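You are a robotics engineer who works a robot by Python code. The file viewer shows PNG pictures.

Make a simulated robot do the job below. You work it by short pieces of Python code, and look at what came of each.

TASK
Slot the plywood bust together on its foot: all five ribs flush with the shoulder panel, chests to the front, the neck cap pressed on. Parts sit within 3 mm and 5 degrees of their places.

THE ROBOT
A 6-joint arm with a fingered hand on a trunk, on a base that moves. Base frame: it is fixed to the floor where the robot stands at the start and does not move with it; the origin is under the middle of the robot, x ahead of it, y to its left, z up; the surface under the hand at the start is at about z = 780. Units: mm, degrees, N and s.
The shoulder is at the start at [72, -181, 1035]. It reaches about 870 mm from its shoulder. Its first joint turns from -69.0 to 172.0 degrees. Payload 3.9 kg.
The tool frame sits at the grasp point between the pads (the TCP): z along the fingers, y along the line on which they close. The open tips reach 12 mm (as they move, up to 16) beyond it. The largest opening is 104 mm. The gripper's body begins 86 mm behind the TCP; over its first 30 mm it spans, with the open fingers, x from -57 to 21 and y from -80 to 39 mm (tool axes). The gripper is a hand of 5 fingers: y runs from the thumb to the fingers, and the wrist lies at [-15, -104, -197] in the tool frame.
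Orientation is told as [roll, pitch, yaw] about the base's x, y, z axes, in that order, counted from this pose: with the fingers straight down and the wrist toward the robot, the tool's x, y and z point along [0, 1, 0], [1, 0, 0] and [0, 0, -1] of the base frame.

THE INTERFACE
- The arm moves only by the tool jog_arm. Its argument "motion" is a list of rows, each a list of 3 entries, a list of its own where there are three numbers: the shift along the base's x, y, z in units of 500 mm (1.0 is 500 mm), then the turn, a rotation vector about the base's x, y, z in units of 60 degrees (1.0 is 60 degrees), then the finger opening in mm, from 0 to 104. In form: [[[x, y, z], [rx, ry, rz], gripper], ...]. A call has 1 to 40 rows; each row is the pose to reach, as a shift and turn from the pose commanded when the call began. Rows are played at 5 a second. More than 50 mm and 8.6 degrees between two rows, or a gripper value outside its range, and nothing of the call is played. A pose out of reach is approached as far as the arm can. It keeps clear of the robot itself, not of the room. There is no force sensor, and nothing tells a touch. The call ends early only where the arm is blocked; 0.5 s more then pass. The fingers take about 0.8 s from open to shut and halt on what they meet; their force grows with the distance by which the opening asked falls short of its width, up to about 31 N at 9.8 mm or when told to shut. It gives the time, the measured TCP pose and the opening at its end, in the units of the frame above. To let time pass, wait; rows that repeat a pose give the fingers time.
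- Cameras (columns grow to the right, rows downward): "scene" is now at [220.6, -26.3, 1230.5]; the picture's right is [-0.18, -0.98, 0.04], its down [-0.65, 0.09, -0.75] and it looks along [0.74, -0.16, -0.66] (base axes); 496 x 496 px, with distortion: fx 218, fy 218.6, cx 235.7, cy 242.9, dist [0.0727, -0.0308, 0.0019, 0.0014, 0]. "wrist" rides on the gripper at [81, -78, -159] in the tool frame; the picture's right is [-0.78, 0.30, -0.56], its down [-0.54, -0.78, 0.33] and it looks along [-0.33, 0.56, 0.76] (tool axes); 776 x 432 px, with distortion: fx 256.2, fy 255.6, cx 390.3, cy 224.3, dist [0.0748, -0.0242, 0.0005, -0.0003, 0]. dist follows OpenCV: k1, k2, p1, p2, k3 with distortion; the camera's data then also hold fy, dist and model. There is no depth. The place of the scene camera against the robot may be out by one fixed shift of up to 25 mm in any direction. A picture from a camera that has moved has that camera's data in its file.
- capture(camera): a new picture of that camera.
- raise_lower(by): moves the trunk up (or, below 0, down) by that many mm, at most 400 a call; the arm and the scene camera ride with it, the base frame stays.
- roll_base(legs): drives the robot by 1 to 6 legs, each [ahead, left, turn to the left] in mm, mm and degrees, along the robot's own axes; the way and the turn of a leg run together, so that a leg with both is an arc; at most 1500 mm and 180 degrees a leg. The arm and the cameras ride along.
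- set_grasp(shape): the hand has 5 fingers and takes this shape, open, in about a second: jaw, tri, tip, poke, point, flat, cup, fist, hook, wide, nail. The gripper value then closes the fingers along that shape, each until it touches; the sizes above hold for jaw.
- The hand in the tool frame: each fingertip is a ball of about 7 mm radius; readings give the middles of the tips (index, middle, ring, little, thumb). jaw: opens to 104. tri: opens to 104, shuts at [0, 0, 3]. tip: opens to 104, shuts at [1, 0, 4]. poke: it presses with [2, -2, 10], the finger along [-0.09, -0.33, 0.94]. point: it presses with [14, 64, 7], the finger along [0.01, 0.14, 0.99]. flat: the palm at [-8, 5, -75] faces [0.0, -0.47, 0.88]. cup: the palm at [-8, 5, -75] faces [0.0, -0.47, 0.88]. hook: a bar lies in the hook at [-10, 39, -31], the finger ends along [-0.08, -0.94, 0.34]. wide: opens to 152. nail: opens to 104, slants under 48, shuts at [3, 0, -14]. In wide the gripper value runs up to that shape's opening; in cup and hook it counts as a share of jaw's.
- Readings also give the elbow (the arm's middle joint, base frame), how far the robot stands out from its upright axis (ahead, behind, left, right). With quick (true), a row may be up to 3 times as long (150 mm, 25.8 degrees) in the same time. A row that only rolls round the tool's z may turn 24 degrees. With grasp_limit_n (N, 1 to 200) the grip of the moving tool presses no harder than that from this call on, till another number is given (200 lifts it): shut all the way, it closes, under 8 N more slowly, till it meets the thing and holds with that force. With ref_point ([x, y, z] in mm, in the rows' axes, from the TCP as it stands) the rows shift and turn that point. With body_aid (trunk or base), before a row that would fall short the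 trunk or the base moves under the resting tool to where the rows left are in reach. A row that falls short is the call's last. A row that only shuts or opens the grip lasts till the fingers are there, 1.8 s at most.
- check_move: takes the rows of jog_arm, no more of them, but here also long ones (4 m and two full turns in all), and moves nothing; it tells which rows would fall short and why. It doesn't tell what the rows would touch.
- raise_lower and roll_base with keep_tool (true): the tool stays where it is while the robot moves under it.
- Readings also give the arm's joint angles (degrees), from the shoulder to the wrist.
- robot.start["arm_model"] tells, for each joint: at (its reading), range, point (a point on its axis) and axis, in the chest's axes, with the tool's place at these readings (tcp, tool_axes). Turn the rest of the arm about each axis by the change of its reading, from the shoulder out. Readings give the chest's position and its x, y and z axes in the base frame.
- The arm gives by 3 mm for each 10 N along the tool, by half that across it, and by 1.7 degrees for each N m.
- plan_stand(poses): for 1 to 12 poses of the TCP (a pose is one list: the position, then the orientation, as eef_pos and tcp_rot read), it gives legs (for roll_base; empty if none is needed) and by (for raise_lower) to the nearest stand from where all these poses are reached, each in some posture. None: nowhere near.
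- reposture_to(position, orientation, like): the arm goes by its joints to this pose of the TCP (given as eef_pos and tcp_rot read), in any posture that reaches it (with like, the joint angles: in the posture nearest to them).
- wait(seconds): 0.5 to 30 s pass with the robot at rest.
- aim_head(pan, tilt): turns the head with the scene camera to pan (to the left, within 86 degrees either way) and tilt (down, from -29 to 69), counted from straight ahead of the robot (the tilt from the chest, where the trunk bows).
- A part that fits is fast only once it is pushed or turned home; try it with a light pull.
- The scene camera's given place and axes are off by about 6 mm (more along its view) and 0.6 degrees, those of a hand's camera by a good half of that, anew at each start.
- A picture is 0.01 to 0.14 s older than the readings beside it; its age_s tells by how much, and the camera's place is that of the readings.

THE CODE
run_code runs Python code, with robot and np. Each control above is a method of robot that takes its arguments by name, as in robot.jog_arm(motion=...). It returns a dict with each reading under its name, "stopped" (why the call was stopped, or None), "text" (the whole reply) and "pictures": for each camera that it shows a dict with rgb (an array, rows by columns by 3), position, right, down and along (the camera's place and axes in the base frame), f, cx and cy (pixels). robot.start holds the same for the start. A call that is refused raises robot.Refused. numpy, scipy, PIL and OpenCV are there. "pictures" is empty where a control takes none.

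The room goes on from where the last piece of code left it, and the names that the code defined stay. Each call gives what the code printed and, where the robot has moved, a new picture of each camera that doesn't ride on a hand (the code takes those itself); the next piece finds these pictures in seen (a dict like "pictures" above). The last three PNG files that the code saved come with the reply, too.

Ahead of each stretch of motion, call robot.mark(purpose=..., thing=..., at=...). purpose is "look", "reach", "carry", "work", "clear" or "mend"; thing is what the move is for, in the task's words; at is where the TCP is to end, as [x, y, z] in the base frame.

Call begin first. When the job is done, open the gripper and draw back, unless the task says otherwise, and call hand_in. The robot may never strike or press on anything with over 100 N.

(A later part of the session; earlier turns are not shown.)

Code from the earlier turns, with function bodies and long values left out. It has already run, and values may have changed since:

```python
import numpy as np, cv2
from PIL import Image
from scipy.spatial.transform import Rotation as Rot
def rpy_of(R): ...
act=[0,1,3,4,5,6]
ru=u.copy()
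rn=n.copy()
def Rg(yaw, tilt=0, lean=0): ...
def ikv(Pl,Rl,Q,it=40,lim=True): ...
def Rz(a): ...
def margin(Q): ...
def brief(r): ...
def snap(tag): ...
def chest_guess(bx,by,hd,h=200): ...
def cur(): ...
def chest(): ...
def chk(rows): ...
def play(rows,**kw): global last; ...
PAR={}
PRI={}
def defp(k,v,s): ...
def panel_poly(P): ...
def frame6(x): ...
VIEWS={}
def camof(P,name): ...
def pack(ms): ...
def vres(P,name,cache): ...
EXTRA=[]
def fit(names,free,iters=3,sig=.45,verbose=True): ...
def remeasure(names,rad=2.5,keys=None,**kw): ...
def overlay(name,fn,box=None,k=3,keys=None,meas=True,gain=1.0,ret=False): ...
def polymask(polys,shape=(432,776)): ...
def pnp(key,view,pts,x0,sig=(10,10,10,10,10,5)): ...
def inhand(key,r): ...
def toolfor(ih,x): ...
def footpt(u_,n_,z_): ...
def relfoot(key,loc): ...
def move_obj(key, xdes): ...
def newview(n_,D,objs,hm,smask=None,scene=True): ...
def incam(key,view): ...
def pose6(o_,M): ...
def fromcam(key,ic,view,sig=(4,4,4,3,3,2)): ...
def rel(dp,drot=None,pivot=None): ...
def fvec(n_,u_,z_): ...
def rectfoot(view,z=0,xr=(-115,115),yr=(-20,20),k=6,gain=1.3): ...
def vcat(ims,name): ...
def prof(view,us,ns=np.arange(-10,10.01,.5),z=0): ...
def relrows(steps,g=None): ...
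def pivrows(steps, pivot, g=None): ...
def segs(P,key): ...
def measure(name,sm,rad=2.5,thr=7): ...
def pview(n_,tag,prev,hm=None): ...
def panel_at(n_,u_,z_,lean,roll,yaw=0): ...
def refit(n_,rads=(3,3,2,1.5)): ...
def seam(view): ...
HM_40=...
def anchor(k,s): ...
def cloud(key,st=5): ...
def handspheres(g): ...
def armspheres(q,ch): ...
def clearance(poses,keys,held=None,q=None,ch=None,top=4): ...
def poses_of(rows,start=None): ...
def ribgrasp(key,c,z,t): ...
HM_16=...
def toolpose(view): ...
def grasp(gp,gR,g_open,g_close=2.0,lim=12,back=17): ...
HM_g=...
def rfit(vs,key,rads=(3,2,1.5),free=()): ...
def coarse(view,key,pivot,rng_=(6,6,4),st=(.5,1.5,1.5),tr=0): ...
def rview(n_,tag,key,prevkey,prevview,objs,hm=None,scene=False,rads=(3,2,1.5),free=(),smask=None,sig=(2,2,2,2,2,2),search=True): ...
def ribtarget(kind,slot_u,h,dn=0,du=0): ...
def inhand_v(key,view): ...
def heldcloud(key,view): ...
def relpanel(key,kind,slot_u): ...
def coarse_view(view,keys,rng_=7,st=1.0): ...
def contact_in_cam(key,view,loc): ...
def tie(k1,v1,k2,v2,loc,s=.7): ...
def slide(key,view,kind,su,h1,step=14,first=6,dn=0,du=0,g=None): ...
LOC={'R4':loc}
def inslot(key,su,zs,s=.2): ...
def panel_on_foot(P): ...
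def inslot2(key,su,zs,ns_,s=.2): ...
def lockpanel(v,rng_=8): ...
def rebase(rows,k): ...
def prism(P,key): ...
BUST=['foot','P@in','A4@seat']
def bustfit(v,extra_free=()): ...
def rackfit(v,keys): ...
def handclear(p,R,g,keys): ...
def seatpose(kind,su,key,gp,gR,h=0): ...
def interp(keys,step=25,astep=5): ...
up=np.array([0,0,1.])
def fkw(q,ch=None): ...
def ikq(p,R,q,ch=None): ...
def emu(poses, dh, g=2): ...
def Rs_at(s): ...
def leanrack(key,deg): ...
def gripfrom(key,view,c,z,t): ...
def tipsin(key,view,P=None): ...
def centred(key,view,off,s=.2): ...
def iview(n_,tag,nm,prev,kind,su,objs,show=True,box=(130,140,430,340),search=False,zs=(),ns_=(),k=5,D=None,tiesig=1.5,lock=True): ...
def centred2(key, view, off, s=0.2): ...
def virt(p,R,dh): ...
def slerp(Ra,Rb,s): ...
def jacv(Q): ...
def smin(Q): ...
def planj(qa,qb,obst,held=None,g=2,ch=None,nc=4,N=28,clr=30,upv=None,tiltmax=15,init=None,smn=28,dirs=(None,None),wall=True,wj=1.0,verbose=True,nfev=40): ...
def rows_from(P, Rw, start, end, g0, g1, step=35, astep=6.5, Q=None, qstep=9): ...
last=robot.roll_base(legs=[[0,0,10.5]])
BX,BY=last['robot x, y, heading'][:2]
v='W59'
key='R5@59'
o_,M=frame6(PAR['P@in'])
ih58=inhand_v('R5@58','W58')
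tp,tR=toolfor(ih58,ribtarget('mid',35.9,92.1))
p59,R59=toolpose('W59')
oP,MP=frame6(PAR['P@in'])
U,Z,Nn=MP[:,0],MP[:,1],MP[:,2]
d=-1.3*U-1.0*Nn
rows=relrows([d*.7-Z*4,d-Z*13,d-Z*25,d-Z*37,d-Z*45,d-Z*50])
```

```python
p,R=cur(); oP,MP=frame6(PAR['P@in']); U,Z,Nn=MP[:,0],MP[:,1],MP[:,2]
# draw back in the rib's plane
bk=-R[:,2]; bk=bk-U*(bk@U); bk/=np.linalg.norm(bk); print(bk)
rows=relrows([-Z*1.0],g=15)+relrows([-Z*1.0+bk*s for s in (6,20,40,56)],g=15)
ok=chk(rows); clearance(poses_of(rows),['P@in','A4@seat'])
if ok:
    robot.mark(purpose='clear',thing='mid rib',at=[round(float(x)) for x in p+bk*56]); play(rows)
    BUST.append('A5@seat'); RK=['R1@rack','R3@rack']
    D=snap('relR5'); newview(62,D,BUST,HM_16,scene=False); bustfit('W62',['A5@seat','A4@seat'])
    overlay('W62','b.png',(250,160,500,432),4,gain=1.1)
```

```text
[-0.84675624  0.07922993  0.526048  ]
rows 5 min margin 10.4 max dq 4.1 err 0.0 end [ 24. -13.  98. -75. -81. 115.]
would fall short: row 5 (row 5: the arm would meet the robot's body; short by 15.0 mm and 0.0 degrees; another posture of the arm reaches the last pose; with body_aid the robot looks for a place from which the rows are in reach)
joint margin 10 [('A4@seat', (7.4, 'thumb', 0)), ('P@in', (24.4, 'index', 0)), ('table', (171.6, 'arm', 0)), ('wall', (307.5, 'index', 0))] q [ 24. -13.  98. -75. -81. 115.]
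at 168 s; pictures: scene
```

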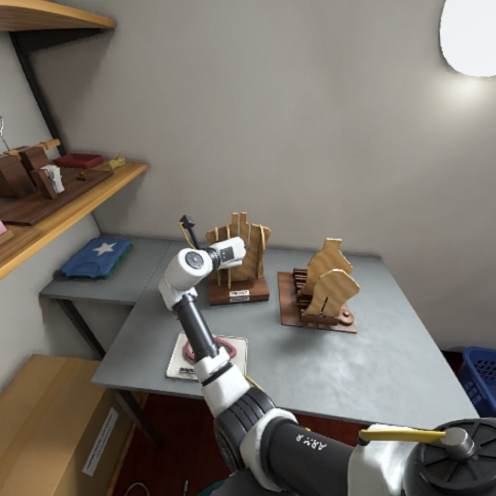

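```python
bk=-.53*Nn+.85*Z; bk/=np.linalg.norm(bk)
rows=relrows([-Z*1.0],g=15)+relrows([-Z*1.0+bk*s for s in (6,20,42,62)],g=15)
ok=chk(rows); clearance(poses_of(rows),['P@in','A4@seat']); clearance(poses_of(rows)[-1:],['A5@seat'])
if ok:
    robot.mark(purpose='clear',thing='mid rib',at=[round(float(x)) for x in p+bk*62]); play(rows)
    BUST.append('A5@seat'); RK=['R1@rack','R3@rack']
    D=snap('relR5'); newview(62,D,BUST,HM_16,scene=False); bustfit('W62',['A5@seat','A4@seat'])
    overlay('W62','b.png',(250,160,500,432),4,gain=1.1)
```

```text
rows 5 min margin 11.7 max dq 3.7 err 0.0 end [ 28. -11.  97. -73. -83. 113.]
every row is in reach
joint margin 12 [('A4@seat', (7.4, 'thumb', 0)), ('P@in', (24.4, 'index', 0)), ('table', (171.6, 'arm', 0)), ('wall', (307.5, 'index', 0))] q [ 28. -11.  97. -73. -83. 113.]
joint margin 12 [('A5@seat', (38.2, 'thumb', 0)), ('table', (220.0, 'arm', 0)), ('wall', (341.0, 'index', 0))] q [ 28. -11.  97. -73. -83. 113.]
{'stopped': None, 'time': 170.3, 'eef_pos': [596.6, 100.1, 1085.9], 'tcp_rot': [57.5, -8.7, -93.6], 'finger_gap': 14.8, 'joint angles': [28.4, -11.8, 0.0, 97.1, -73.6, -82.8, 112.7], 'robot x, y, heading': [-21.2, 217.4, 20.5], 'chest position': [-41.4, 206.0, 1252.1], 'head pan, tilt': [-33.0, 36.0], 'trunk travel left (down, up)': [-356.0, 101.0]}
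coarse view W62 [0.102 1.31  1.31  1.31 ]
{'W62': (480, 0.32)}
P [674.42  59.46 840.03  -5.42  -1.59  -0.02] foot [675.11  59.32  -5.74 819.68] v [ 0.42  1.43  2.09  0.08 -0.02 -0.01] {'A5@seat': array([-1.08]), 'A4@seat': array([2.37])}
at 170 s; pictures: scene, b.png
```

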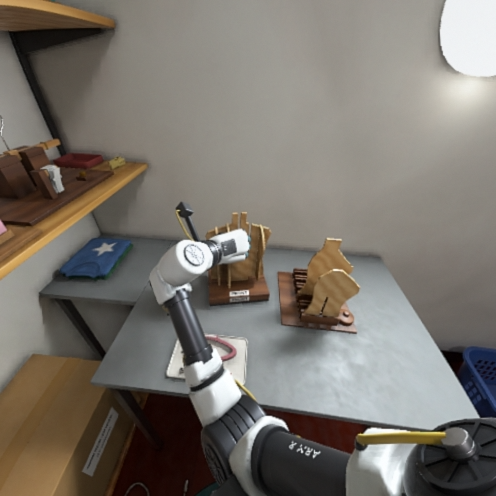

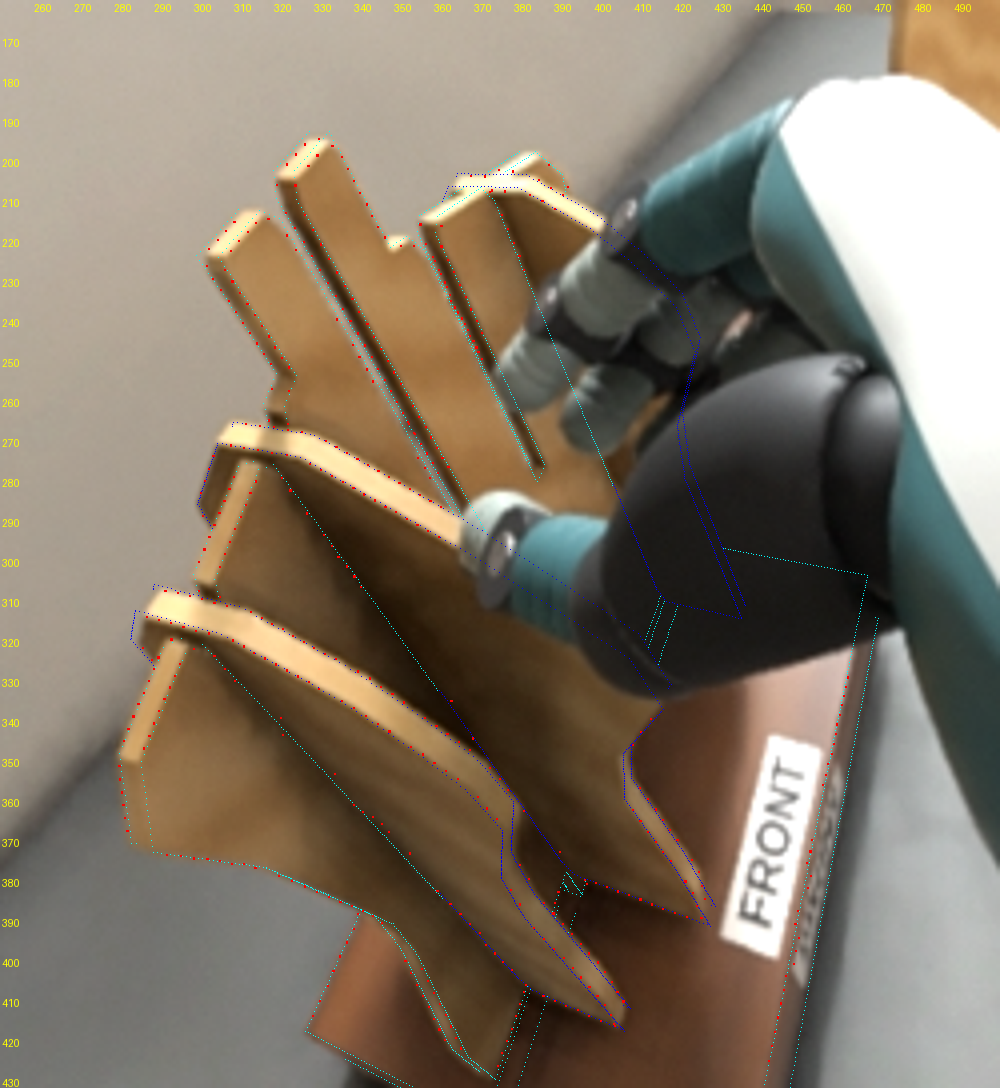

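```python
PAR['A4@seat'][:]=0; PAR['A5@seat'][:]=0
print(chest()[0],chest_guess(BX,BY,20.5)[0])
ihm=inhand_v('R5@58','W58')
def evalpath(path,seeds,ch):
    best=None
    for q in seeds:
        Q,e=ikv((ch[1].T@(path[0][0]-ch[0]))[None],(ch[1].T@path[0][1])[None],np.array(q,float)[None],it=30,lim=False); out=[]
        if e[0]>1: continue
        for p,R in path:
            Q,e=ikv((ch[1].T@(p-ch[0]))[None],(ch[1].T@R)[None],Q,it=10,lim=False); out.append(np.r_[Q[0],e])
        out=np.array(out)
        if out[:,6].max()>1: continue
        s=-smin(out[:,:6]); sc=(margin(out[:,:6]).min(),s.min(),out)
        if best is None or min(sc[0]*3,sc[1])>min(best[0]*3,best[1]): best=sc
    return best
def pickpath(key,c,z,t):
    gp,gR=ribgrasp(key,c,z,t); return [(gp-gR[:,2]*42,gR),(gp,gR),(gp+up*35,gR),(gp+up*70,gR)]
def placepath(kind,su,ih,h0):
    return [toolfor(ih,ribtarget(kind,su,h)) for h in np.linspace(h0,0,5)]
PK=[[30,60,60,95,-60,10],[40,60,100,90,-70,10],[50,40,100,70,-90,30]]; PL=[[62,-8,85,-69,-97,93]]
for dn_,du_ in ((0,0),(-60,0),(-120,0),(0,-80),(-60,-80),(-120,-80)):
  b=np.array([BX,BY,0])+rn*dn_+ru*du_
  for hd in (-10,-5,0,5,10,15,20):
    ch=chest_guess(b[0],b[1],hd); r=[]
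    for pa,sd in ((pickpath('R1@rack',36,-43,52),PK),(placepath('mid',-35.9,ihm,260),PL),(pickpath('R3@rack',36,-75,52),PK),(placepath('mid',0,ihm,300),PL)):
        e=evalpath(pa,sd,ch); r.append('   --        ' if e is None else 'm%3.0f s%3.0f J2 %3.0f'%(e[0],e[1],e[2][:,1].min()))
    print(dn_,du_,hd,' | '.join(r))
```

```text
[ -41.4  206.  1252.1] [ -39.83506758  203.17965099 1251.3       ]
0 0 -10 m 43 s 63 J2  48 | m-12 s 75 J2 -35 | m 41 s 59 J2  35 | m-15 s 75 J2 -38
0 0 -5 m 40 s 35 J2  63 | m -7 s 78 J2 -30 | m 47 s 58 J2  44 | m-11 s 79 J2 -34
0 0 0    --         | m -2 s 82 J2 -25 | m 57 s 51 J2  55 | m -6 s 82 J2 -29
0 0 5    --         | m  4 s 86 J2 -19 | m 45 s 26 J2  69 | m -1 s 86 J2 -24
0 0 10    --         | m 10 s 90 J2 -13 |    --         | m  5 s 90 J2 -18
0 0 15    --         | m 17 s 94 J2  -6 |    --         | m 11 s 94 J2 -12
0 0 20    --         | m 17 s 98 J2   1 |    --         | m 17 s 98 J2  -5
-60 0 -10 m 43 s 64 J2  38 | m -5 s 67 J2 -28 |    --         | m -8 s 64 J2 -31
-60 0 -5 m 52 s 59 J2  48 | m -0 s 72 J2 -23 | m 41 s 29 J2  36 | m -3 s 70 J2 -26
-60 0 0 m 52 s 45 J2  61 | m  5 s 77 J2 -18 | m 45 s 38 J2  44 | m  1 s 75 J2 -22
-60 0 5    --         | m 10 s 81 J2 -13 | m 51 s 40 J2  53 | m  6 s 80 J2 -17
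-60 0 10    --         | m 16 s 86 J2  -7 | m 56 s 35 J2  64 | m 12 s 85 J2 -11
-60 0 15    --         | m 22 s 90 J2  -1 | m  1 s  3 J2  78 | m 18 s 89 J2  -5
-60 0 20    --         | m 22 s 95 J2   6 |    --         | m 21 s 94 J2   1
-120 0 -10 m 40 s 39 J2  31 | m  1 s 30 J2 -22 |    --         |    --        
-120 0 -5 m 43 s 46 J2  39 | m  5 s 49 J2 -18 |    --         | m  3 s 39 J2 -20
-120 0 0 m 49 s 48 J2  48 | m 10 s 60 J2 -13 |    --         | m  7 s 54 J2 -16
-120 0 5 m 58 s 44 J2  58 | m 15 s 68 J2  -8 |    --         | m 12 s 64 J2 -11
-120 0 10 m 39 s 22 J2  71 | m 21 s 74 J2  -2 |    --         | m 17 s 71 J2  -6
-120 0 15    --         | m 26 s 80 J2   3 |    --         | m 22 s 78 J2  -1
-120 0 20    --         | m 28 s 85 J2  10 | m-11 s-29 J2  61 | m 28 s 83 J2   5
0 -80 -10 m 36 s 77 J2  35 | m-16 s 69 J2 -39 | m 40 s 75 J2  26 | m-18 s 61 J2 -41
0 -80 -5 m 32 s 60 J2  47 | m-12 s 74 J2 -35 | m 45 s 72 J2  35 | m-14 s 68 J2 -37
0 -80 0    --         | m -8 s 79 J2 -31 | m 49 s 63 J2  45 | m-10 s 74 J2 -33
0 -80 5    --         | m -3 s 83 J2 -26 | m 46 s 48 J2  58 | m -6 s 80 J2 -29
0 -80 10    --         | m  2 s 87 J2 -21 |    --         | m -1 s 85 J2 -24
0 -80 15    --         | m  8 s 91 J2 -15 |    --         | m  4 s 89 J2 -19
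0 -80 20    --         | m 14 s 96 J2  -9 |    --         | m 10 s 94 J2 -13
-60 -80 -10 m 41 s 78 J2  28 | m -9 s 41 J2 -32 | m 41 s 49 J2  22 | m-11 s 17 J2 -34
-60 -80 -5 m 47 s 71 J2  38 | m -5 s 55 J2 -28 | m 43 s 56 J2  29 | m -7 s 41 J2 -30
-60 -80 0 m 43 s 59 J2  49 | m -1 s 64 J2 -24 | m 46 s 58 J2  37 | m -3 s 55 J2 -26
-60 -80 5 m 40 s 28 J2  64 | m  4 s 72 J2 -19 | m 53 s 56 J2  47 | m  1 s 65 J2 -22
-60 -80 10    --         | m  9 s 78 J2 -14 | m 60 s 48 J2  58 | m  6 s 72 J2 -17
-60 -80 15    --         | m 14 s 83 J2  -9 | m 38 s 13 J2  73 | m 11 s 79 J2 -12
-60 -80 20    --         | m 20 s 88 J2  -3 |    --         | m 16 s 85 J2  -7
-120 -80 -10 m 41 s 62 J2  23 |    --         |    --         |    --        
-120 -80 -5 m 44 s 65 J2  31 |    --         |    --         |    --        
-120 -80 0 m 49 s 63 J2  40 | m -5 s -3 J2 -18 |    --         |    --        
-120 -80 5 m 56 s 56 J2  50 | m  9 s 40 J2 -14 | m 38 s 25 J2  38 | m  6 s 14 J2 -16
-120 -80 10 m 53 s 40 J2  63 | m 14 s 55 J2  -9 | m 47 s 34 J2  47 | m 11 s 42 J2 -12
-120 -80 15    --         | m 19 s 65 J2  -4 | m 53 s 36 J2  56 | m 16 s 57 J2  -7
-120 -80 20    --         | m 25 s 73 J2   2 | m 54 s 31 J2  67 | m 21 s 67 J2  -2
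at 170 s; pictures: none, as the robot has not moved
```

```python
def ih_nom(key,c,z,t):
    gp,gR=ribgrasp(key,c,z,t); o_,M=frame6(PAR[key]); 
    # same sag in the grip as seen with the first mid rib
    M0=Rg(PAR[key][3]-180,52).T@frame6(np.r_[0,0,0,PAR[key][3],0,0])[1]; dR=ihm[1]@M0.T
    M2=frame6(np.r_[0,0,0,PAR[key][3],0,0])[1]; Mt=dR@gR.T@M2
    return -Mt@np.array([c,z,0.]),Mt
def evalmany(paths,seeds,chs):
    # vectorised over chests
    CP=np.array([c[0] for c in chs]); CR=np.array([c[1] for c in chs]); best=np.full((len(chs),4),-99.)
    for q in seeds:
        Q=np.tile(np.array(q,float),(len(chs),1)); m=np.full(len(chs),999.); s=m.copy(); 
        for i,(p,R) in enumerate(paths):
            Q,e=ikv(np.einsum('nji,nj->ni',CR,p-CP),CR.transpose(0,2,1)@R,Q,it=30 if i==0 else 12,lim=False)
            m=np.minimum(m,np.where(e<1,margin(Q),-99)); s=np.minimum(s,-smin(Q))
        b=np.minimum(m*3,s)>np.minimum(best[:,0]*3,best[:,1]); best[b]=np.c_[m,s,Q[:,0],Q[:,1]][b]
    return best
grid=[(dn_,du_,hd,dz) for dn_ in range(0,-161,-20) for du_ in range(-60,101,40) for hd in range(-4,21,3) for dz in (0,-70,-140)]
chs=[]
for dn_,du_,hd,dz in grid:
    b=np.array([BX,BY,0])+rn*dn_+ru*du_; c=chest_guess(b[0],b[1],hd); chs.append((c[0]+[0,0,dz],c[1]))
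for t in (42,52):
    A=evalmany(pickpath('R1@rack',36,-43,t),PK,chs); B=evalmany(placepath('mid',-35.9,ih_nom('R1@rack',36,-43,t),262),PL,chs)
    C=evalmany(pickpath('R3@rack',32,-64,t),PK,chs); E=evalmany(placepath('ctr',0,ih_nom('R3@rack',32,-64,t),300),PL,chs)
    sc=np.min([np.minimum(X[:,0]*3,X[:,1]) for X in (A,B,C,E)]+[(B[:,3]+20)*3.5,(E[:,3]+20)*3.5],axis=0)
    print('t',t)
    for i in np.argsort(-sc)[:8]: print(grid[i],sc[i].round(0),A[i].round(0),B[i].round(0),C[i].round(0),E[i].round(0))
```

```text
t 42
(-100, -20, 5, 0) 27.0 [54. 44. 17. 67.] [13. 68. 54. -9.] [41. 39. 52. 46.] [ 10.  41.  58. -12.]
(-100, 20, 5, -70) 26.0 [55. 29. 23. 74.] [16. 66. 55. -7.] [33. 26. 65. 48.] [ 13.  30.  59. -10.]
(-120, -20, 8, 0) 26.0 [58. 38. 15. 71.] [17. 63. 56. -5.] [39. 26. 56. 48.] [14. 32. 61. -8.]
(-40, 100, -1, 0) 23.0 [51. 23.  7. 81.] [13. 90. 38. -9.] [37. 23. 52. 52.] [  9.  91.  41. -13.]
(-80, 20, 2, 0) 21.0 [55. 41. 17. 69.] [ 11.  79.  48. -10.] [39. 35. 53. 46.] [  8.  66.  52. -14.]
(-80, -20, 5, 0) 21.0 [48. 27.  5. 78.] [ 11.  76.  50. -11.] [43. 48. 45. 49.] [  8.  57.  54. -14.]
(-100, -60, 8, 0) 21.0 [47. 33.  8. 73.] [13. 60. 57. -9.] [44. 49. 45. 48.] [ 10.  21.  62. -12.]
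(-100, 20, 5, 0) 21.0 [59. 36. 15. 72.] [16. 77. 50. -6.] [36. 21. 56. 48.] [ 13.  61.  54. -10.]
t 52
(-100, -60, 8, 0) 28.0 [51. 32.  4. 77.] [12. 64. 52. -9.] [49. 41. 43. 51.] [  9.  52.  57. -12.]
(-120, -60, 8, 0) 27.0 [56. 46. 15. 67.] [14. 53. 56. -8.] [41. 27. 51. 47.] [ 11.  35.  62. -10.]
(-100, -20, 5, -70) 24.0 [55. 34. 20. 73.] [ 12.  70.  53. -10.] [38. 32. 59. 48.] [  9.  40.  58. -13.]
(-100, -20, 5, 0) 24.0 [58. 43. 14. 69.] [12. 68. 49. -9.] [38. 24. 51. 48.] [  9.  63.  53. -12.]
(-120, -60, 11, 0) 23.0 [46. 23.  0. 82.] [17. 60. 54. -5.] [46. 31. 45. 53.] [14. 46. 59. -8.]
(-80, 20, 5, 0) 22.0 [39. 22.  1. 84.] [14. 78. 42. -7.] [38. 23. 47. 54.] [ 11.  78.  45. -11.]
(-80, -20, 5, 0) 21.0 [48. 28.  3. 79.] [ 11.  74.  45. -11.] [47. 39. 43. 52.] [  7.  72.  49. -14.]
(-100, -20, 8, 0) 21.0 [41. 21. -1. 84.] [15. 72. 47. -6.] [44. 29. 45. 54.] [12. 70. 51. -9.]
at 170 s; pictures: none, as the robot has not moved
```

```python
bT=np.array([BX,BY,0])+rn*(-100)+ru*(-25); chT=chest_guess(bT[0],bT[1],5.3); print(bT.round(0))
capP=np.array([454,-263,814.]); neck=oP+MP@np.array([0,280+22,0]); print(neck.round(0))
for yaw in range(-60,91,30):
    row=[]
    for t in (-30,0,30):
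        a=evalpath([(capP+up*60,Rg(yaw,t)),(capP,Rg(yaw,t))],[[30,60,60,95,-60,10],[10,48,120,58,-55,-79],[40,40,60,60,-60,-30]],chT)
        b=evalpath([(neck+up*40,Rg(yaw,t)),(neck,Rg(yaw,t))],[[50,30,90,60,-90,-30],[60,0,90,-30,-100,70],[60,10,90,20,-100,20]],chT)
        row.append('t%3d pick %s place %s'%(t,'   --    ' if a is None else 'm%3.0f s%3.0f'%a[:2],'   --    ' if b is None else 'm%3.0f s%3.0f'%b[:2]))
    print(yaw,' | '.join(row))
qn=np.array(last['joint angles'])[act]; b0=np.array([BX,BY,0])
for s in np.linspace(0,1,6):
    b=b0+(bT-b0)*s; ch=chest_guess(b[0],b[1],20.5+(5.3-20.5)*s); p,R=fkw(qn,ch); print(p.round(0),end=' '); clearance([(p,R,15)],BUST+RK,ch=ch,top=3)
```

```text
[-124.  226.    0.]
[ 665.   60. 1142.]
-60 t-30 pick    --     place    --     | t  0 pick m 36 s 81 place    --     | t 30 pick m 57 s 77 place m 18 s 51
-30 t-30 pick m 42 s 71 place    --     | t  0 pick m 46 s 86 place    --     | t 30 pick m 63 s 52 place m 25 s 53
0 t-30 pick m 49 s 87 place    --     | t  0 pick m 51 s 66 place    --     | t 30 pick    --     place    --    
30 t-30 pick m 60 s 73 place m 19 s 26 | t  0 pick m 36 s 25 place    --     | t 30 pick    --     place    --    
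60 t-30 pick m 55 s 56 place m 23 s 17 | t  0 pick    --     place    --     | t 30 pick    --     place    --    
90 t-30 pick    --     place    --     | t  0 pick    --     place    --     | t 30 pick    --     place    --    
[ 597.  100. 1089.] joint margin 11 [('A5@seat', (38.0, 'thumb', 0)), ('A4@seat', (51.6, 'thumb', 0)), ('P@in', (56.9, 'index', 0))] q [ 28. -12.  97. -74. -83. 113.]
[ 569.   69. 1089.] joint margin 11 [('A5@seat', (57.1, 'thumb', 0)), ('P@in', (82.3, 'index', 0)), ('A2@seat', (84.5, 'middle', 0))] q [ 28. -12.  97. -74. -83. 113.]
[ 540.   38. 1089.] joint margin 11 [('A5@seat', (88.7, 'thumb', 0)), ('A2@seat', (93.4, 'index', 0)), ('P@in', (111.5, 'thumb', 0))] q [ 28. -12.  97. -74. -83. 113.]
[ 509.    8. 1089.] joint margin 11 [('A2@seat', (112.8, 'thumb', 0)), ('A5@seat', (124.8, 'thumb', 0)), ('R1@rack', (139.1, 'little', 0))] q [ 28. -12.  97. -74. -83. 113.]
[ 476.  -21. 1089.] joint margin 11 [('R1@rack', (118.1, 'ring', 0)), ('A2@seat', (137.9, 'thumb', 0)), ('R3@rack', (154.4, 'index', 0))] q [ 28. -12.  97. -74. -83. 113.]
[ 442.  -50. 1089.] joint margin 11 [('R1@rack', (106.1, 'ring', 0)), ('R3@rack', (150.9, 'index', 0)), ('A2@seat', (170.5, 'thumb', 0))] q [ 28. -12.  97. -74. -83. 113.]
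at 170 s; pictures: none, as the robot has not moved
```

```python
TT=45
for key,c,z,kind,su,h0,ob in (('R1@rack',36,-43,'mid',-35.9,258,BUST+['R3@rack']),('R3@rack',32,-64,'ctr',0,296,BUST+['A1@seat'])):
    ih=ih_nom(key,c,z,TT); gp,gR=ribgrasp(key,c,z,TT); A=evalpath(pickpath(key,c,z,TT),PK,chT); B=evalpath(placepath(kind,su,ih,h0),PL,chT)
    print(key,A[:2],B[:2]); print(A[2].round(0)); print(B[2].round(0))
    o_,M=frame6(PAR[key]); hc=((cloud(key,10)-o_)@M)@ih[1].T+ih[0]
    Q,P,Rw=planj(A[2][-1,:6],B[2][0,:6],ob,hc,ch=chT,upv=ih[1][:,1],tiltmax=18,dirs=(up,None),clr=25,nfev=25)
    for i in range(0,120,17): print(Q[i].round(0),P[i].round(0),np.round(rpy_of(Rw[i])),smin(Q[i]).round(0))
```

```text
R1@rack (np.float64(53.80765352312639), np.float64(42.707445961369025)) (np.float64(12.440463079860288), np.float64(68.13300990918376))
[[ 12.  68.  84.  95. -49.  26.   0.]
 [ 13.  61.  86.  86. -49.  29.   0.]
 [ 14.  65.  88.  87. -50.  32.   0.]
 [ 15.  68.  90.  88. -51.  36.   0.]]
[[ 77. -10.  48. -58. -84. 106.   0.]
 [ 69. -11.  52. -60. -81. 109.   0.]
 [ 62. -10.  53. -62. -77. 114.   0.]
 [ 57. -10.  51. -64. -73. 120.   0.]
 [ 53.  -9.  46. -66. -68. 128.   0.]]
cost 6404 len 599 clear 0 smin 43 margin 13
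[ 15.  68.  90.  88. -51.  36.] [ 452. -206. 1053.] [ 45.   0. -19.] [-43.]
[ 19.  59.  88.  66. -54.  34.] [ 473. -232. 1020.] [ 33.  -6. -21.] [-55.]
[ 32.  49.  83.  41. -56.  40.] [ 528. -269. 1069.] [ 30. -16. -34.] [-69.]
[ 42.  36.  79.  19. -58.  54.] [ 579. -232. 1103.] [ 39. -15. -48.] [-88.]
[ 49.  22.  76.   2. -62.  71.] [ 619. -148. 1119.] [ 49.  -7. -59.] [-99.]
[ 58.  10.  69. -18. -67.  83.] [ 643.  -96. 1164.] [ 51.  -5. -69.] [-98.]
[ 70.   2.  57. -41. -73.  91.] [ 645.  -70. 1244.] [ 49. -10. -82.] [-85.]
[ 77. -10.  48. -58. -84. 106.] [ 623.   28. 1293.] [ 51.  -9. -93.] [-73.]
R3@rack (np.float64(42.69077967772189), np.float64(37.02872047084492)) (np.float64(9.476168259681684), np.float64(49.208364276789474))
[[ 51.  48.  51.  72. -70.  10.   0.]
 [ 47.  45.  54.  71. -66.  12.   0.]
 [ 48.  46.  58.  69. -69.  16.   0.]
 [ 51.  47.  60.  68. -72.  19.   0.]]
[[ 90. -13.  32. -59. -85. 111.   0.]
 [ 78. -13.  42. -61. -83. 111.   0.]
 [ 69. -14.  46. -63. -80. 115.   0.]
 [ 62. -13.  45. -66. -75. 122.   0.]
 [ 57. -12.  40. -69. -70. 131.   0.]]
cost 4194 len 661 clear 3 smin 45 margin 10
[ 51.  47.  60.  68. -72.  19.] [ 533. -229. 1073.] [ 45.   0. -19.] [-47.]
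[ 61.  45.  66.  60. -84.  41.] [ 535. -209. 1176.] [ 51.   9. -27.] [-53.]
[ 65.  39.  81.  39. -93.  68.] [ 536. -178. 1269.] [ 51.  10. -45.] [-70.]
[ 70.  29.  75.  19. -91.  70.] [ 572. -168. 1274.] [ 50.   8. -56.] [-81.]
[ 74.  18.  56.   5. -81.  54.] [ 629. -124. 1199.] [ 36.   2. -50.] [-71.]
[ 71.  10.  57.  -5. -69.  48.] [ 662.  -64. 1196.] [ 32. -13. -43.] [-85.]
[ 67.   3.  73. -21. -65.  67.] [ 646.  -19. 1293.] [ 53. -20. -59.] [-96.]
[ 90. -13.  32. -59. -85. 111.] [ 628.   64. 1351.] [ 51.  -9. -93.] [-49.]
at 170 s; pictures: none, as the robot has not moved
```

```python
def lifted(qa,qb,zs,ch,n_=13):
    # joint interpolation, each point moved to a straight xy line and a given height profile
    out=[]; pa,_=fkw(qa,ch); pb,_=fkw(qb,ch)
    for s in np.linspace(0,1,n_):
        q=qa+(qb-qa)*s; p,R=fkw(q,ch); sx=np.interp(s,[0,.3,.6,1],[0,.08,.45,1]); tgt=pa+(pb-pa)*sx; tgt[2]=pa[2]+(pb[2]-pa[2])*np.interp(s,np.linspace(0,1,len(zs)),zs)
        Q=q[None].copy()
        for it in range(30):
            pp,RR,Ps,As,J=jacv(Q); e=ch[1].T@(tgt-ch[0])-pp[0]; eo=200*Rot.from_matrix(ch[1].T@R@RR[0].T).as_rotvec()*.3
            Jw=J[0]*np.r_[1,1,1,.3,.3,.3][:,None]; dq=np.linalg.solve(Jw.T@Jw+40**2*np.eye(6),Jw.T@np.r_[e,eo]-40**2*.3*np.radians(Q[0]-q)); Q+=np.degrees(dq)*.6
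        out.append(Q[0] if 0<s<1 else q)
    return np.array(out)
for key,c,z,kind,su,h0,ob in (('R1@rack',36,-43,'mid',-35.9,258,BUST+['R3@rack']),('R3@rack',32,-64,'ctr',0,296,BUST+['A1@seat'])):
    ih=ih_nom(key,c,z,TT); A=evalpath(pickpath(key,c,z,TT),PK,chT); B=evalpath(placepath(kind,su,ih,h0),PL,chT)
    o_,M=frame6(PAR[key]); hc=((cloud(key,10)-o_)@M)@ih[1].T+ih[0]; qa,qb=A[2][-1,:6],B[2][0,:6]
    ini=lifted(qa,qb,[0,.55,.95,1.1,1.1,1],chT)
    Q,P,Rw=planj(qa,qb,ob,hc,ch=chT,upv=ih[1][:,1],tiltmax=18,dirs=(up,None),clr=22,nfev=25,init=ini)
    for i in range(0,120,17): print(Q[i].round(0),P[i].round(0),np.round(rpy_of(Rw[i])),smin(Q[i]).round(0))
```

```text
cost 602 len 426 clear 11 smin 41 margin 13
[ 15.  68.  90.  88. -51.  36.] [ 452. -206. 1053.] [ 45.   0. -19.] [-43.]
[ 26.  65.  95.  72. -66.  54.] [ 461. -200. 1108.] [ 42.   5. -27.] [-43.]
[ 40.  53.  96.  52. -81.  65.] [ 489. -186. 1162.] [ 42.   5. -39.] [-57.]
[ 53.  37.  93.  29. -93.  71.] [ 524. -166. 1212.] [ 45.   5. -51.] [-74.]
[ 65.  21.  85.   3. -98.  75.] [ 554. -128. 1251.] [ 45.   6. -64.] [-92.]
[ 72.   8.  74. -20. -97.  80.] [ 577.  -77. 1279.] [ 44.   4. -75.] [-103.]
[ 76.  -3.  62. -41. -91.  90.] [ 599.  -26. 1294.] [ 45.  -1. -85.] [-92.]
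[ 77. -10.  48. -58. -84. 106.] [ 623.   28. 1293.] [ 51.  -9. -93.] [-73.]
cost 586 len 464 clear 17 smin 47 margin 10
[ 51.  47.  60.  68. -72.  19.] [ 533. -229. 1073.] [ 45.   0. -19.] [-47.]
[ 59.  42.  64.  51. -82.  34.] [ 543. -218. 1132.] [ 41.   5. -27.] [-55.]
[ 67.  34.  66.  33. -89.  45.] [ 564. -188. 1190.] [ 39.   6. -37.] [-65.]
[ 75.  25.  65.  15. -92.  53.] [ 583. -151. 1247.] [ 38.   5. -47.] [-74.]
[ 83.  15.  59.  -4. -94.  61.] [ 598. -110. 1296.] [ 37.   4. -57.] [-76.]
[ 90.   5.  49. -22. -92.  73.] [ 611.  -60. 1335.] [ 37.   2. -69.] [-69.]
[ 93.  -4.  38. -40. -88.  91.] [ 623.   -1. 1359.] [ 41.  -3. -82.] [-55.]
[ 90. -13.  32. -59. -85. 111.] [ 628.   64. 1351.] [ 51.  -9. -93.] [-49.]
at 170 s; pictures: none, as the robot has not moved
```

```python
bT=np.array([BX,BY,0])+rn*(-94)+ru*(-25); h0=last['robot x, y, heading'][2]; th=np.radians(5.2-h0)
dloc=(Rz(-h0)@(bT-[BX,BY,0]))[:2]; A_=np.array([[np.sin(th),-(1-np.cos(th))],[1-np.cos(th),np.sin(th)]])/th; leg=list(np.linalg.solve(A_,dloc).round(1))+[round(float(np.degrees(th)),1)]; print(leg,bT.round(0))
gp,gR=ribgrasp('R1@rack',36,-43,TT)
robot.mark(purpose='reach',thing='mid rib',at=[round(float(x)) for x in gp])
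last=robot.roll_base(legs=[[float(x) for x in leg]]); brief(last); BX,BY=last['robot x, y, heading'][:2]; print(last['text'][:300])
D=snap('base3'); Image.fromarray(D['W']['rgb']).save('a.png')
```

```text
[np.float64(-93.5), np.float64(28.0), -15.3] [-118.  224.    0.]
{'stopped': None, 'time': 172.2, 'eef_pos': [450.0, -49.1, 1086.7], 'tcp_rot': [57.7, -8.7, -108.7], 'finger_gap': 14.7, 'joint angles': [28.4, -11.8, 0.0, 97.1, -73.6, -82.8, 112.7], 'robot x, y, heading': [-117.0, 220.9, 5.4], 'chest position': [-139.8, 217.6, 1252.2], 'head pan, tilt': [-33.0, 36.0], 'trunk travel left (down, up)': [-356.0, 101.0]}
time: 172.2
eef_pos: [450.0, -49.1, 1086.7]
tcp_rot: [57.7, -8.7, -108.7]
finger_gap: 14.7
shape: jaw
fingertips: [[6.0, 14.4, 4.2], [-10.7, 14.5, 4.3], [-27.0, 15.1, -0.2], [-41.9, 17.3, -11.3], [-0.3, -15.4, 3.1]]
joint angles: [28.4, -11.8, 0.0, 97.1, -73.6, -82.8, 112.7]
elbow: [81.0, 125.7, 976
at 172 s; pictures: scene, a.png
```

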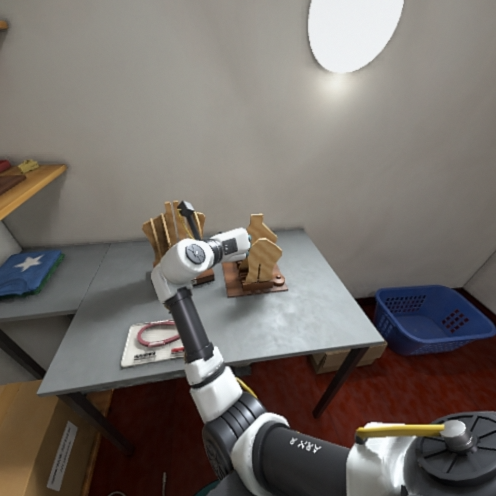

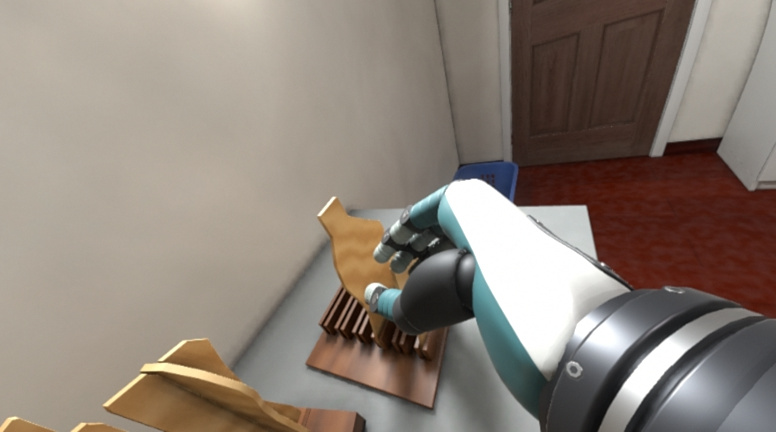

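```python
qn=np.array(last['joint angles'])[act]; ch=chest(); pre=gp-gR[:,2]*42
qb,e=ikq(pre,gR,[12,68,84,95,-49,26]); print(qb.round(0),e,smin(qb))
ini=np.array([qn+(qb-qn)*s for s in np.linspace(0,1,13)]); 
def lifted2(qa,qb,bump,ch,n_=13):
    pa,_=fkw(qa,ch); pb,_=fkw(qb,ch); dz=pb[2]-pa[2]; ss=np.linspace(0,1,6)
    return lifted(qa,qb,list(ss+np.sin(ss*np.pi)*bump/dz),ch,n_)
ini=lifted2(qn,qb,50,ch)
Q,P,Rw=planj(qn,qb,BUST+RK,None,g=30,ch=ch,clr=28,nfev=30,init=ini)
for i in range(0,120,12): print(Q[i].round(0),P[i].round(0),np.round(rpy_of(Rw[i])),smin(Q[i]).round(0))
rows=rows_from(P,Rw,cur(),(pre,gR),15,40,step=35,Q=Q); chk(rows); clearance(poses_of(rows),BUST+RK)
```

```text
[  9.  71.  85.  98. -45.  25.] 2.418873217696594e-13 [-39.49454547]
cost 527 len 223 clear 20 smin 33 margin 11
[ 28. -12.  97. -74. -83. 113.] [ 448.  -47. 1089.] [  58.   -9. -109.] [-102.]
[ 26.  -5. 105. -57. -81. 102.] [ 453.  -68. 1085.] [ 55.  -7. -98.] [-96.]
[ 24.   3. 111. -40. -82.  95.] [ 457.  -86. 1081.] [ 53.  -6. -87.] [-92.]
[ 22.  15. 115. -21. -83.  91.] [ 462. -102. 1078.] [ 50.  -5. -76.] [-82.]
[ 20.  28. 117.  -2. -82.  90.] [ 467. -119. 1078.] [ 47.  -4. -65.] [-68.]
[ 18.  43. 116.  19. -78.  89.] [ 466. -137. 1079.] [ 43.  -2. -55.] [-56.]
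[ 16.  56. 113.  38. -71.  86.] [ 460. -156. 1079.] [ 40.   2. -47.] [-44.]
[ 14.  66. 108.  54. -64.  78.] [ 454. -176. 1076.] [ 38.   5. -40.] [-36.]
[ 12.  70. 101.  68. -57.  65.] [ 451. -196. 1064.] [ 39.   6. -32.] [-33.]
[ 10.  72.  93.  82. -50.  46.] [ 448. -218. 1041.] [ 41.   4. -25.] [-36.]
rows 23 min margin 13.0 max dq 8.5 err 0.0 end [  9.  71.  85.  98. -45.  25.]
every row is in reach
joint margin 13 [('R1@rack', (24.2, 'index', 22)), ('R3@rack', (49.6, 'middle', 22)), ('A2@seat', (161.4, 'thumb', 0)), ('P@in', (192.1, 'index', 8))] q [  9.  71.  85.  98. -45.  25.]
at 172 s; pictures: scene
```

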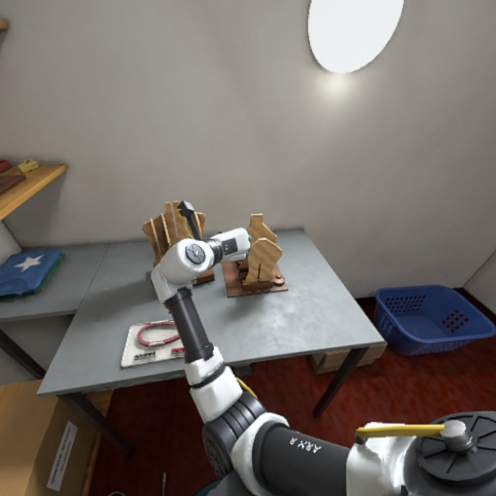

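```python
play(rows)
D=snap('preR1'); v='W63'; newview(63,D,RK+BUST,HM_40,scene=False)
Image.fromarray(D['W']['rgb']).save('a.png')
overlay(v,'b.png',(60,150,520,432),2.6,meas=False)
```

```text
{'stopped': None, 'time': 177.1, 'eef_pos': [443.0, -237.9, 1013.2], 'tcp_rot': [45.1, -0.2, -19.2], 'finger_gap': 38.3, 'joint angles': [7.0, 73.0, 0.0, 86.7, 98.8, -43.5, 26.6], 'robot x, y, heading': [-116.9, 220.9, 5.4], 'chest position': [-138.9, 214.1, 1252.3], 'head pan, tilt': [-33.0, 36.0], 'trunk travel left (down, up)': [-356.0, 101.0]}
at 177 s; pictures: scene, a.png, b.png
```

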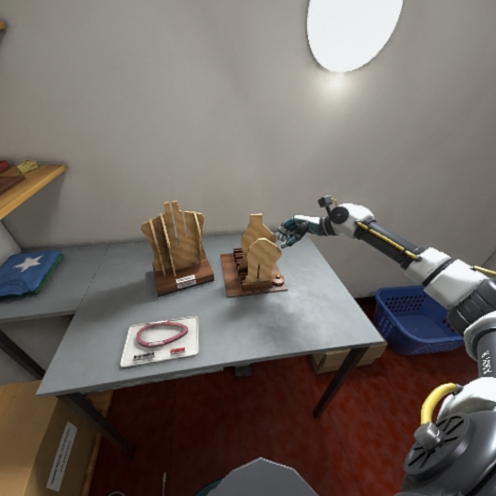

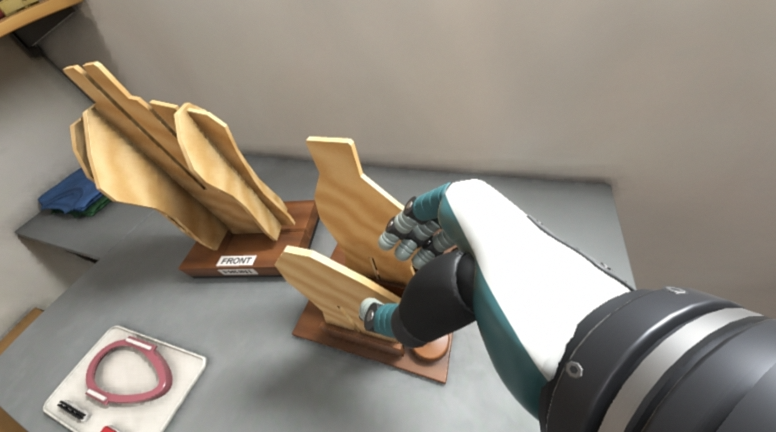

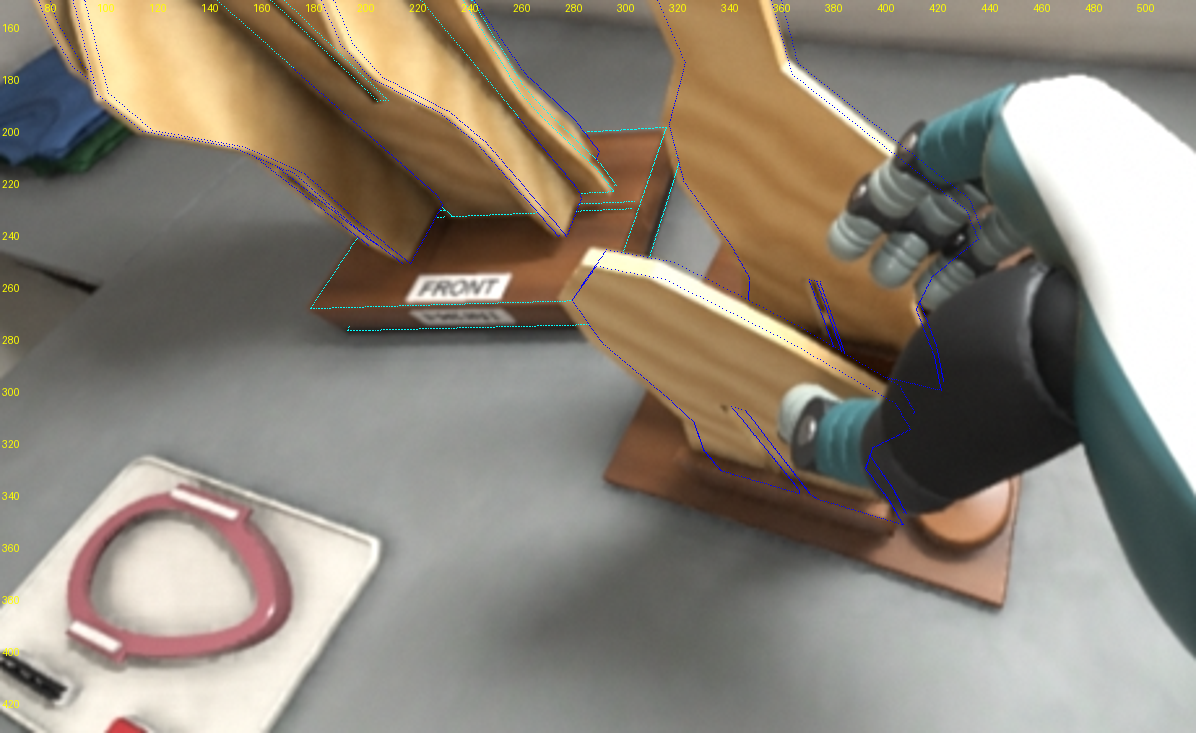

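```python
VIEWS[v]['objs']=RK[:]; coarse_view(v,['R1@rack'],6,1.0); print(PAR['v_'+v])
PRI['v_'+v]=(PAR['v_'+v].copy(),np.array([3,3,3,.3,.3,.3]))
for k in RK: anchor(k,[1.5,1.5,.2,.5,1.0,.15])
for rad in (3,2,1.5): remeasure([v],rad); fit([v],RK+['v_'+v],2,verbose=rad<2)
for k in RK: print(k,PAR[k].round(2))
print(PAR['v_'+v].round(2),(toolpose(v)[0]-cur()[0]).round(1))
overlay(v,'b.png',(260,120,480,380),4)
gp,gR=gripfrom('R1@rack',v,35,-45,TT); print(gp.round(1),np.round(rpy_of(gR),1),(gR.T@(gp-cur()[0])).round(1))
```

```text
coarse view W63 [0.11 4.   1.   3.  ]
[4. 1. 3. 0. 0. 0.]
{'W63': (224, 0.13)}
R1@rack [ 464.04 -171.37 1026.11  160.94    0.41    0.42]
R3@rack [ 545.44 -200.27 1066.41  161.11   -1.28    0.06]
[ 3.85  0.4   0.66 -0.04 -0.12  0.12] [ 0.1 -4.2 -1.4]
[ 452.7 -200.6  982.8] [ 45.2   0.1 -19.1] [ 5.6 -3.  48.7]
at 177 s; pictures: b.png
```

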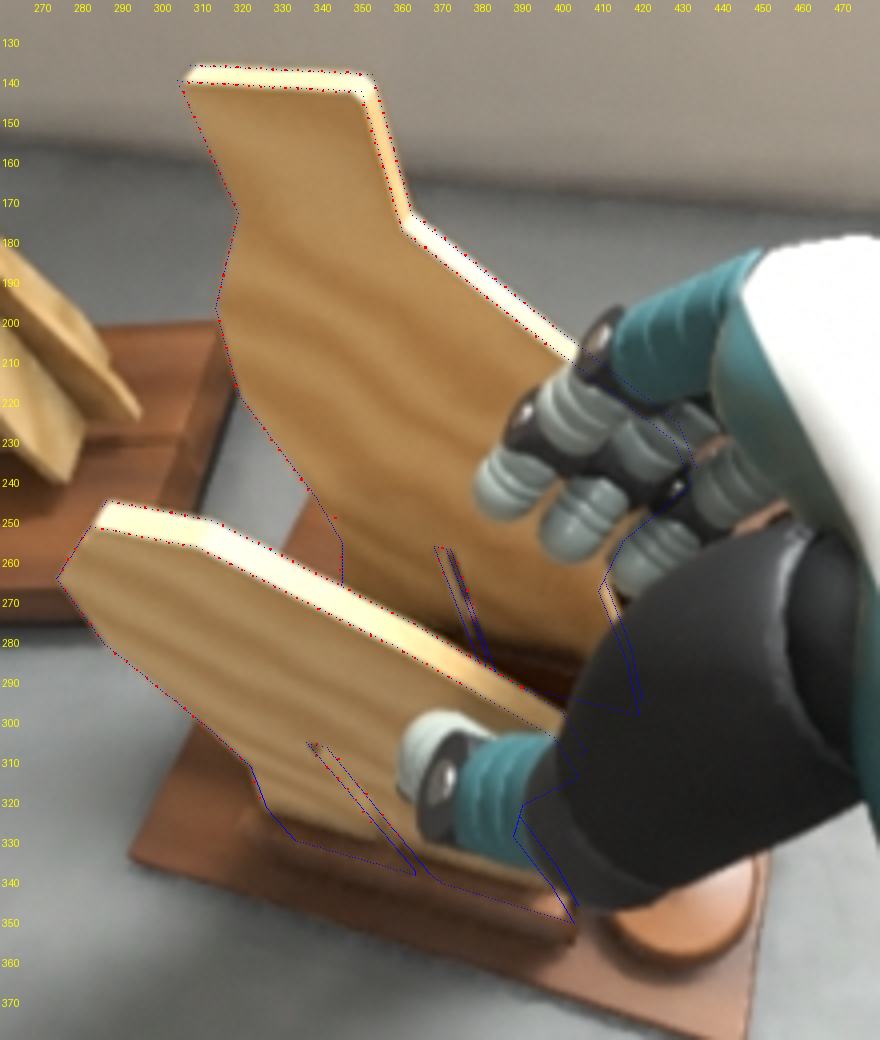

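```python
gp=gp+gR[:,1]*1.0
ok=grasp(gp,gR,22)
D=snap('gripR1'); LOC['R1']=[36,-45,0]
defp('R1@64',PAR['R1@rack'].copy(),[3,3,3,2,2,2]); newview(64,D,['R1@64','R3@rack'],HM_g,scene=False); PAR['v_W64'][:]=PAR['v_W63']; PRI['v_W64']=(PAR['v_W63'].copy(),np.array([1.]*3+[.1]*3))
EXTRA[:]=[centred2('R1@64','W64',.3,.4)]; rfit(['W64'],'R1@64',(3,2,1.5),[]); EXTRA[:]=[]
overlay('W64','a.png',(260,120,480,400),3.5)
```

```text
{'stopped': None, 'time': 178.2, 'eef_pos': [449.1, -211.0, 997.4], 'tcp_rot': [45.3, 0.3, -18.7], 'finger_gap': 26.5, 'joint angles': [7.9, 68.0, 0.0, 89.6, 91.0, -44.6, 31.0], 'robot x, y, heading': [-116.9, 220.9, 5.4], 'chest position': [-138.7, 214.4, 1252.3], 'head pan, tilt': [-33.0, 36.0], 'trunk travel left (down, up)': [-356.0, 101.0]}
left [-2.6  1.  18.1]
{'stopped': None, 'time': 180.6, 'eef_pos': [453.5, -201.3, 981.3], 'tcp_rot': [44.9, -0.2, -19.3], 'finger_gap': 1.1, 'joint angles': [8.2, 64.2, 0.0, 90.5, 85.0, -44.5, 33.0], 'robot x, y, heading': [-116.9, 220.9, 5.4], 'chest position': [-138.8, 214.5, 1252.3], 'head pan, tilt': [-33.0, 36.0], 'trunk travel left (down, up)': [-356.0, 101.0]}
[[5.9, 5.0, 4.0], [-10.4, 7.0, 3.6], [-27.6, 6.3, 0.8], [-43.3, 5.1, -12.9], [0.5, -12.2, 3.7]] [ 1.4  0.  -0.8]
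{'W64': (235, 0.24)}
R1@64 [ 460.16 -171.48 1032.66  162.85    0.71    0.17] [0.67 0.52 0.62 0.16 0.12 0.19] v [ 3.1   0.78  1.08 -0.03 -0.1   0.13]
tips in part [[26.6, -52.0, -8.1], [38.5, -63.2, -9.5], [52.6, -73.4, -8.2], [73.4, -74.7, -6.3], [30.0, -55.5, 9.3]]
at 181 s; pictures: scene, a.png
```

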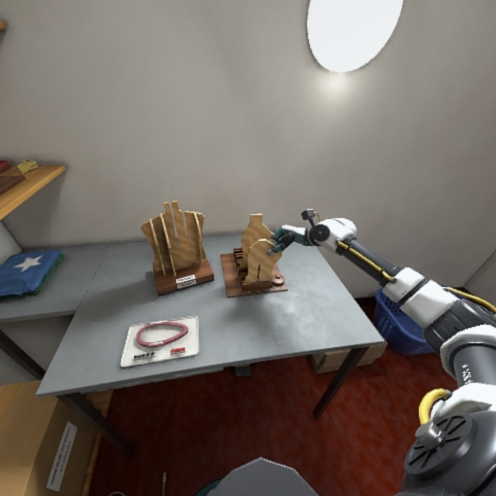

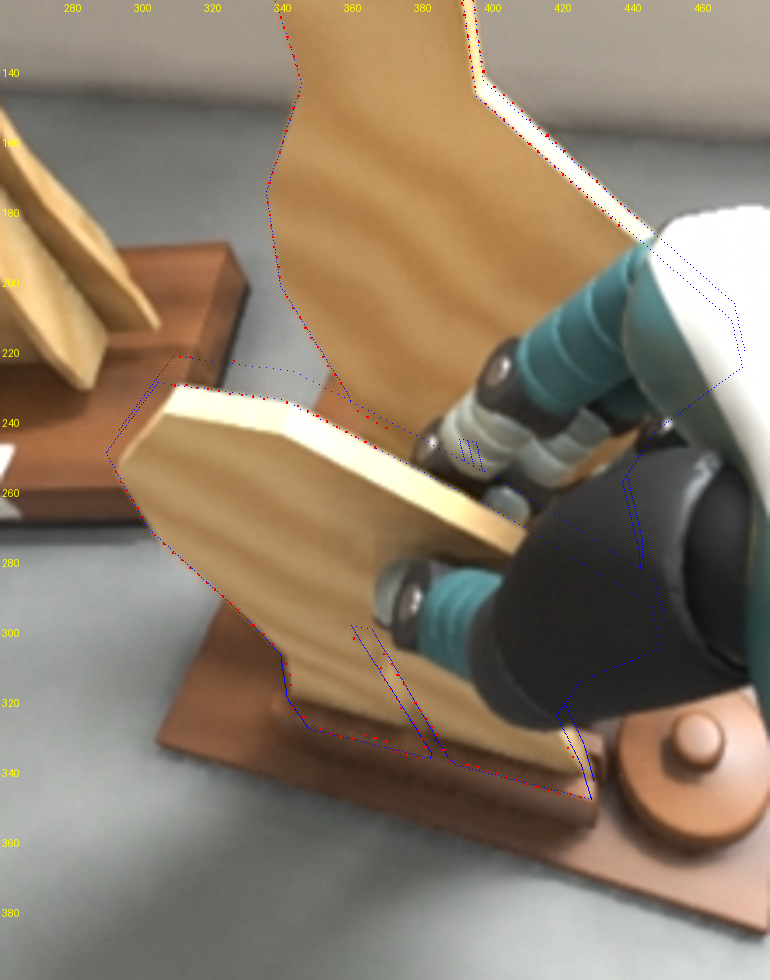

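```python
defp('R1@64',PAR['R1@rack'].copy(),[3,3,3,2,2,2]); o_,M=frame6(PAR['R1@64']); piv=o_+M@np.array([0,-240,0])
coarse('W64','R1@64',piv,(2,1.5,1),(.2,1.5,.5))
EXTRA[:]=[centred2('R1@64','W64',.3,.6)]; rfit(['W64'],'R1@64',(2,2,1.5),[]); EXTRA[:]=[]
overlay('W64','a.png',(260,200,480,400),3.5)
ih=inhand_v('R1@64','W64'); ph,Rh=toolfor(ih,ribtarget('mid',-35.9,256))
robot.mark(purpose='carry',thing='mid rib',at=[round(float(x)) for x in ph])
rows=relrows([up*s for s in (4,14,32,54,70)])
chk(rows); play(rows)
D=snap('liftR1')
key='R1@65'; newview(65,D,[key],HM_g,scene=False); PRI['v_W65']=(np.zeros(6),np.array([.3]*3+[.05]*3))
fromcam(key,incam('R1@64','W64'),'W65',(3,3,3,5,5,5))
coarse('W65',key,cur()[0]+cur()[1][:,2]*3,(9,9,4.5))
EXTRA[:]=[tie('R1@64','W64',key,'W65',LOC['R1'],1.5),centred2(key,'W65',.3,.25)]; rfit(['W65'],key,(3,2,1.5),[]); EXTRA[:]=[]
overlay('W65','b.png',(260,200,480,400),4)
```

```text
coarse [ 0.071  1.6    0.    -0.5  ]
{'W64': (241, 0.24)}
R1@64 [ 459.83 -168.55 1024.27  161.29    1.74    0.46] [0.76 0.58 0.81 0.17 0.12 0.2 ] v [ 3.14  0.82  1.06 -0.04 -0.1   0.13]
tips in part [[28.9, -44.0, -9.3], [40.7, -55.3, -10.9], [54.8, -65.5, -9.8], [75.5, -67.0, -8.4], [32.7, -47.2, 8.0]]
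rows 5 min margin 50.7 max dq 2.6 err 0.0 end [ 11.  72.  93.  90. -46.  38.]
every row is in reach
{'stopped': None, 'time': 182.0, 'eef_pos': [453.6, -200.5, 1050.6], 'tcp_rot': [44.7, -0.1, -19.5], 'finger_gap': 0.3, 'joint angles': [9.5, 72.9, 0.0, 94.8, 89.0, -45.5, 39.9], 'robot x, y, heading': [-116.9, 220.9, 5.4], 'chest position': [-138.8, 214.4, 1252.3], 'head pan, tilt': [-33.0, 36.0], 'trunk travel left (down, up)': [-356.0, 101.0]}
coarse [ 0.073 -5.5   -3.     3.   ]
{'W65': (140, 0.27)}
R1@65 [ 469.38 -164.18 1092.73  158.87   -4.28    3.18] [0.45 0.42 0.47 0.12 0.08 0.12] v [-0. -0. -0.  0.  0. -0.]
tips in part [[29.4, -41.9, -7.8], [41.5, -53.8, -8.8], [55.4, -63.8, -7.7], [74.6, -66.3, -7.5], [34.6, -47.1, 7.8]]
at 182 s; pictures: scene, a.png, b.png
```

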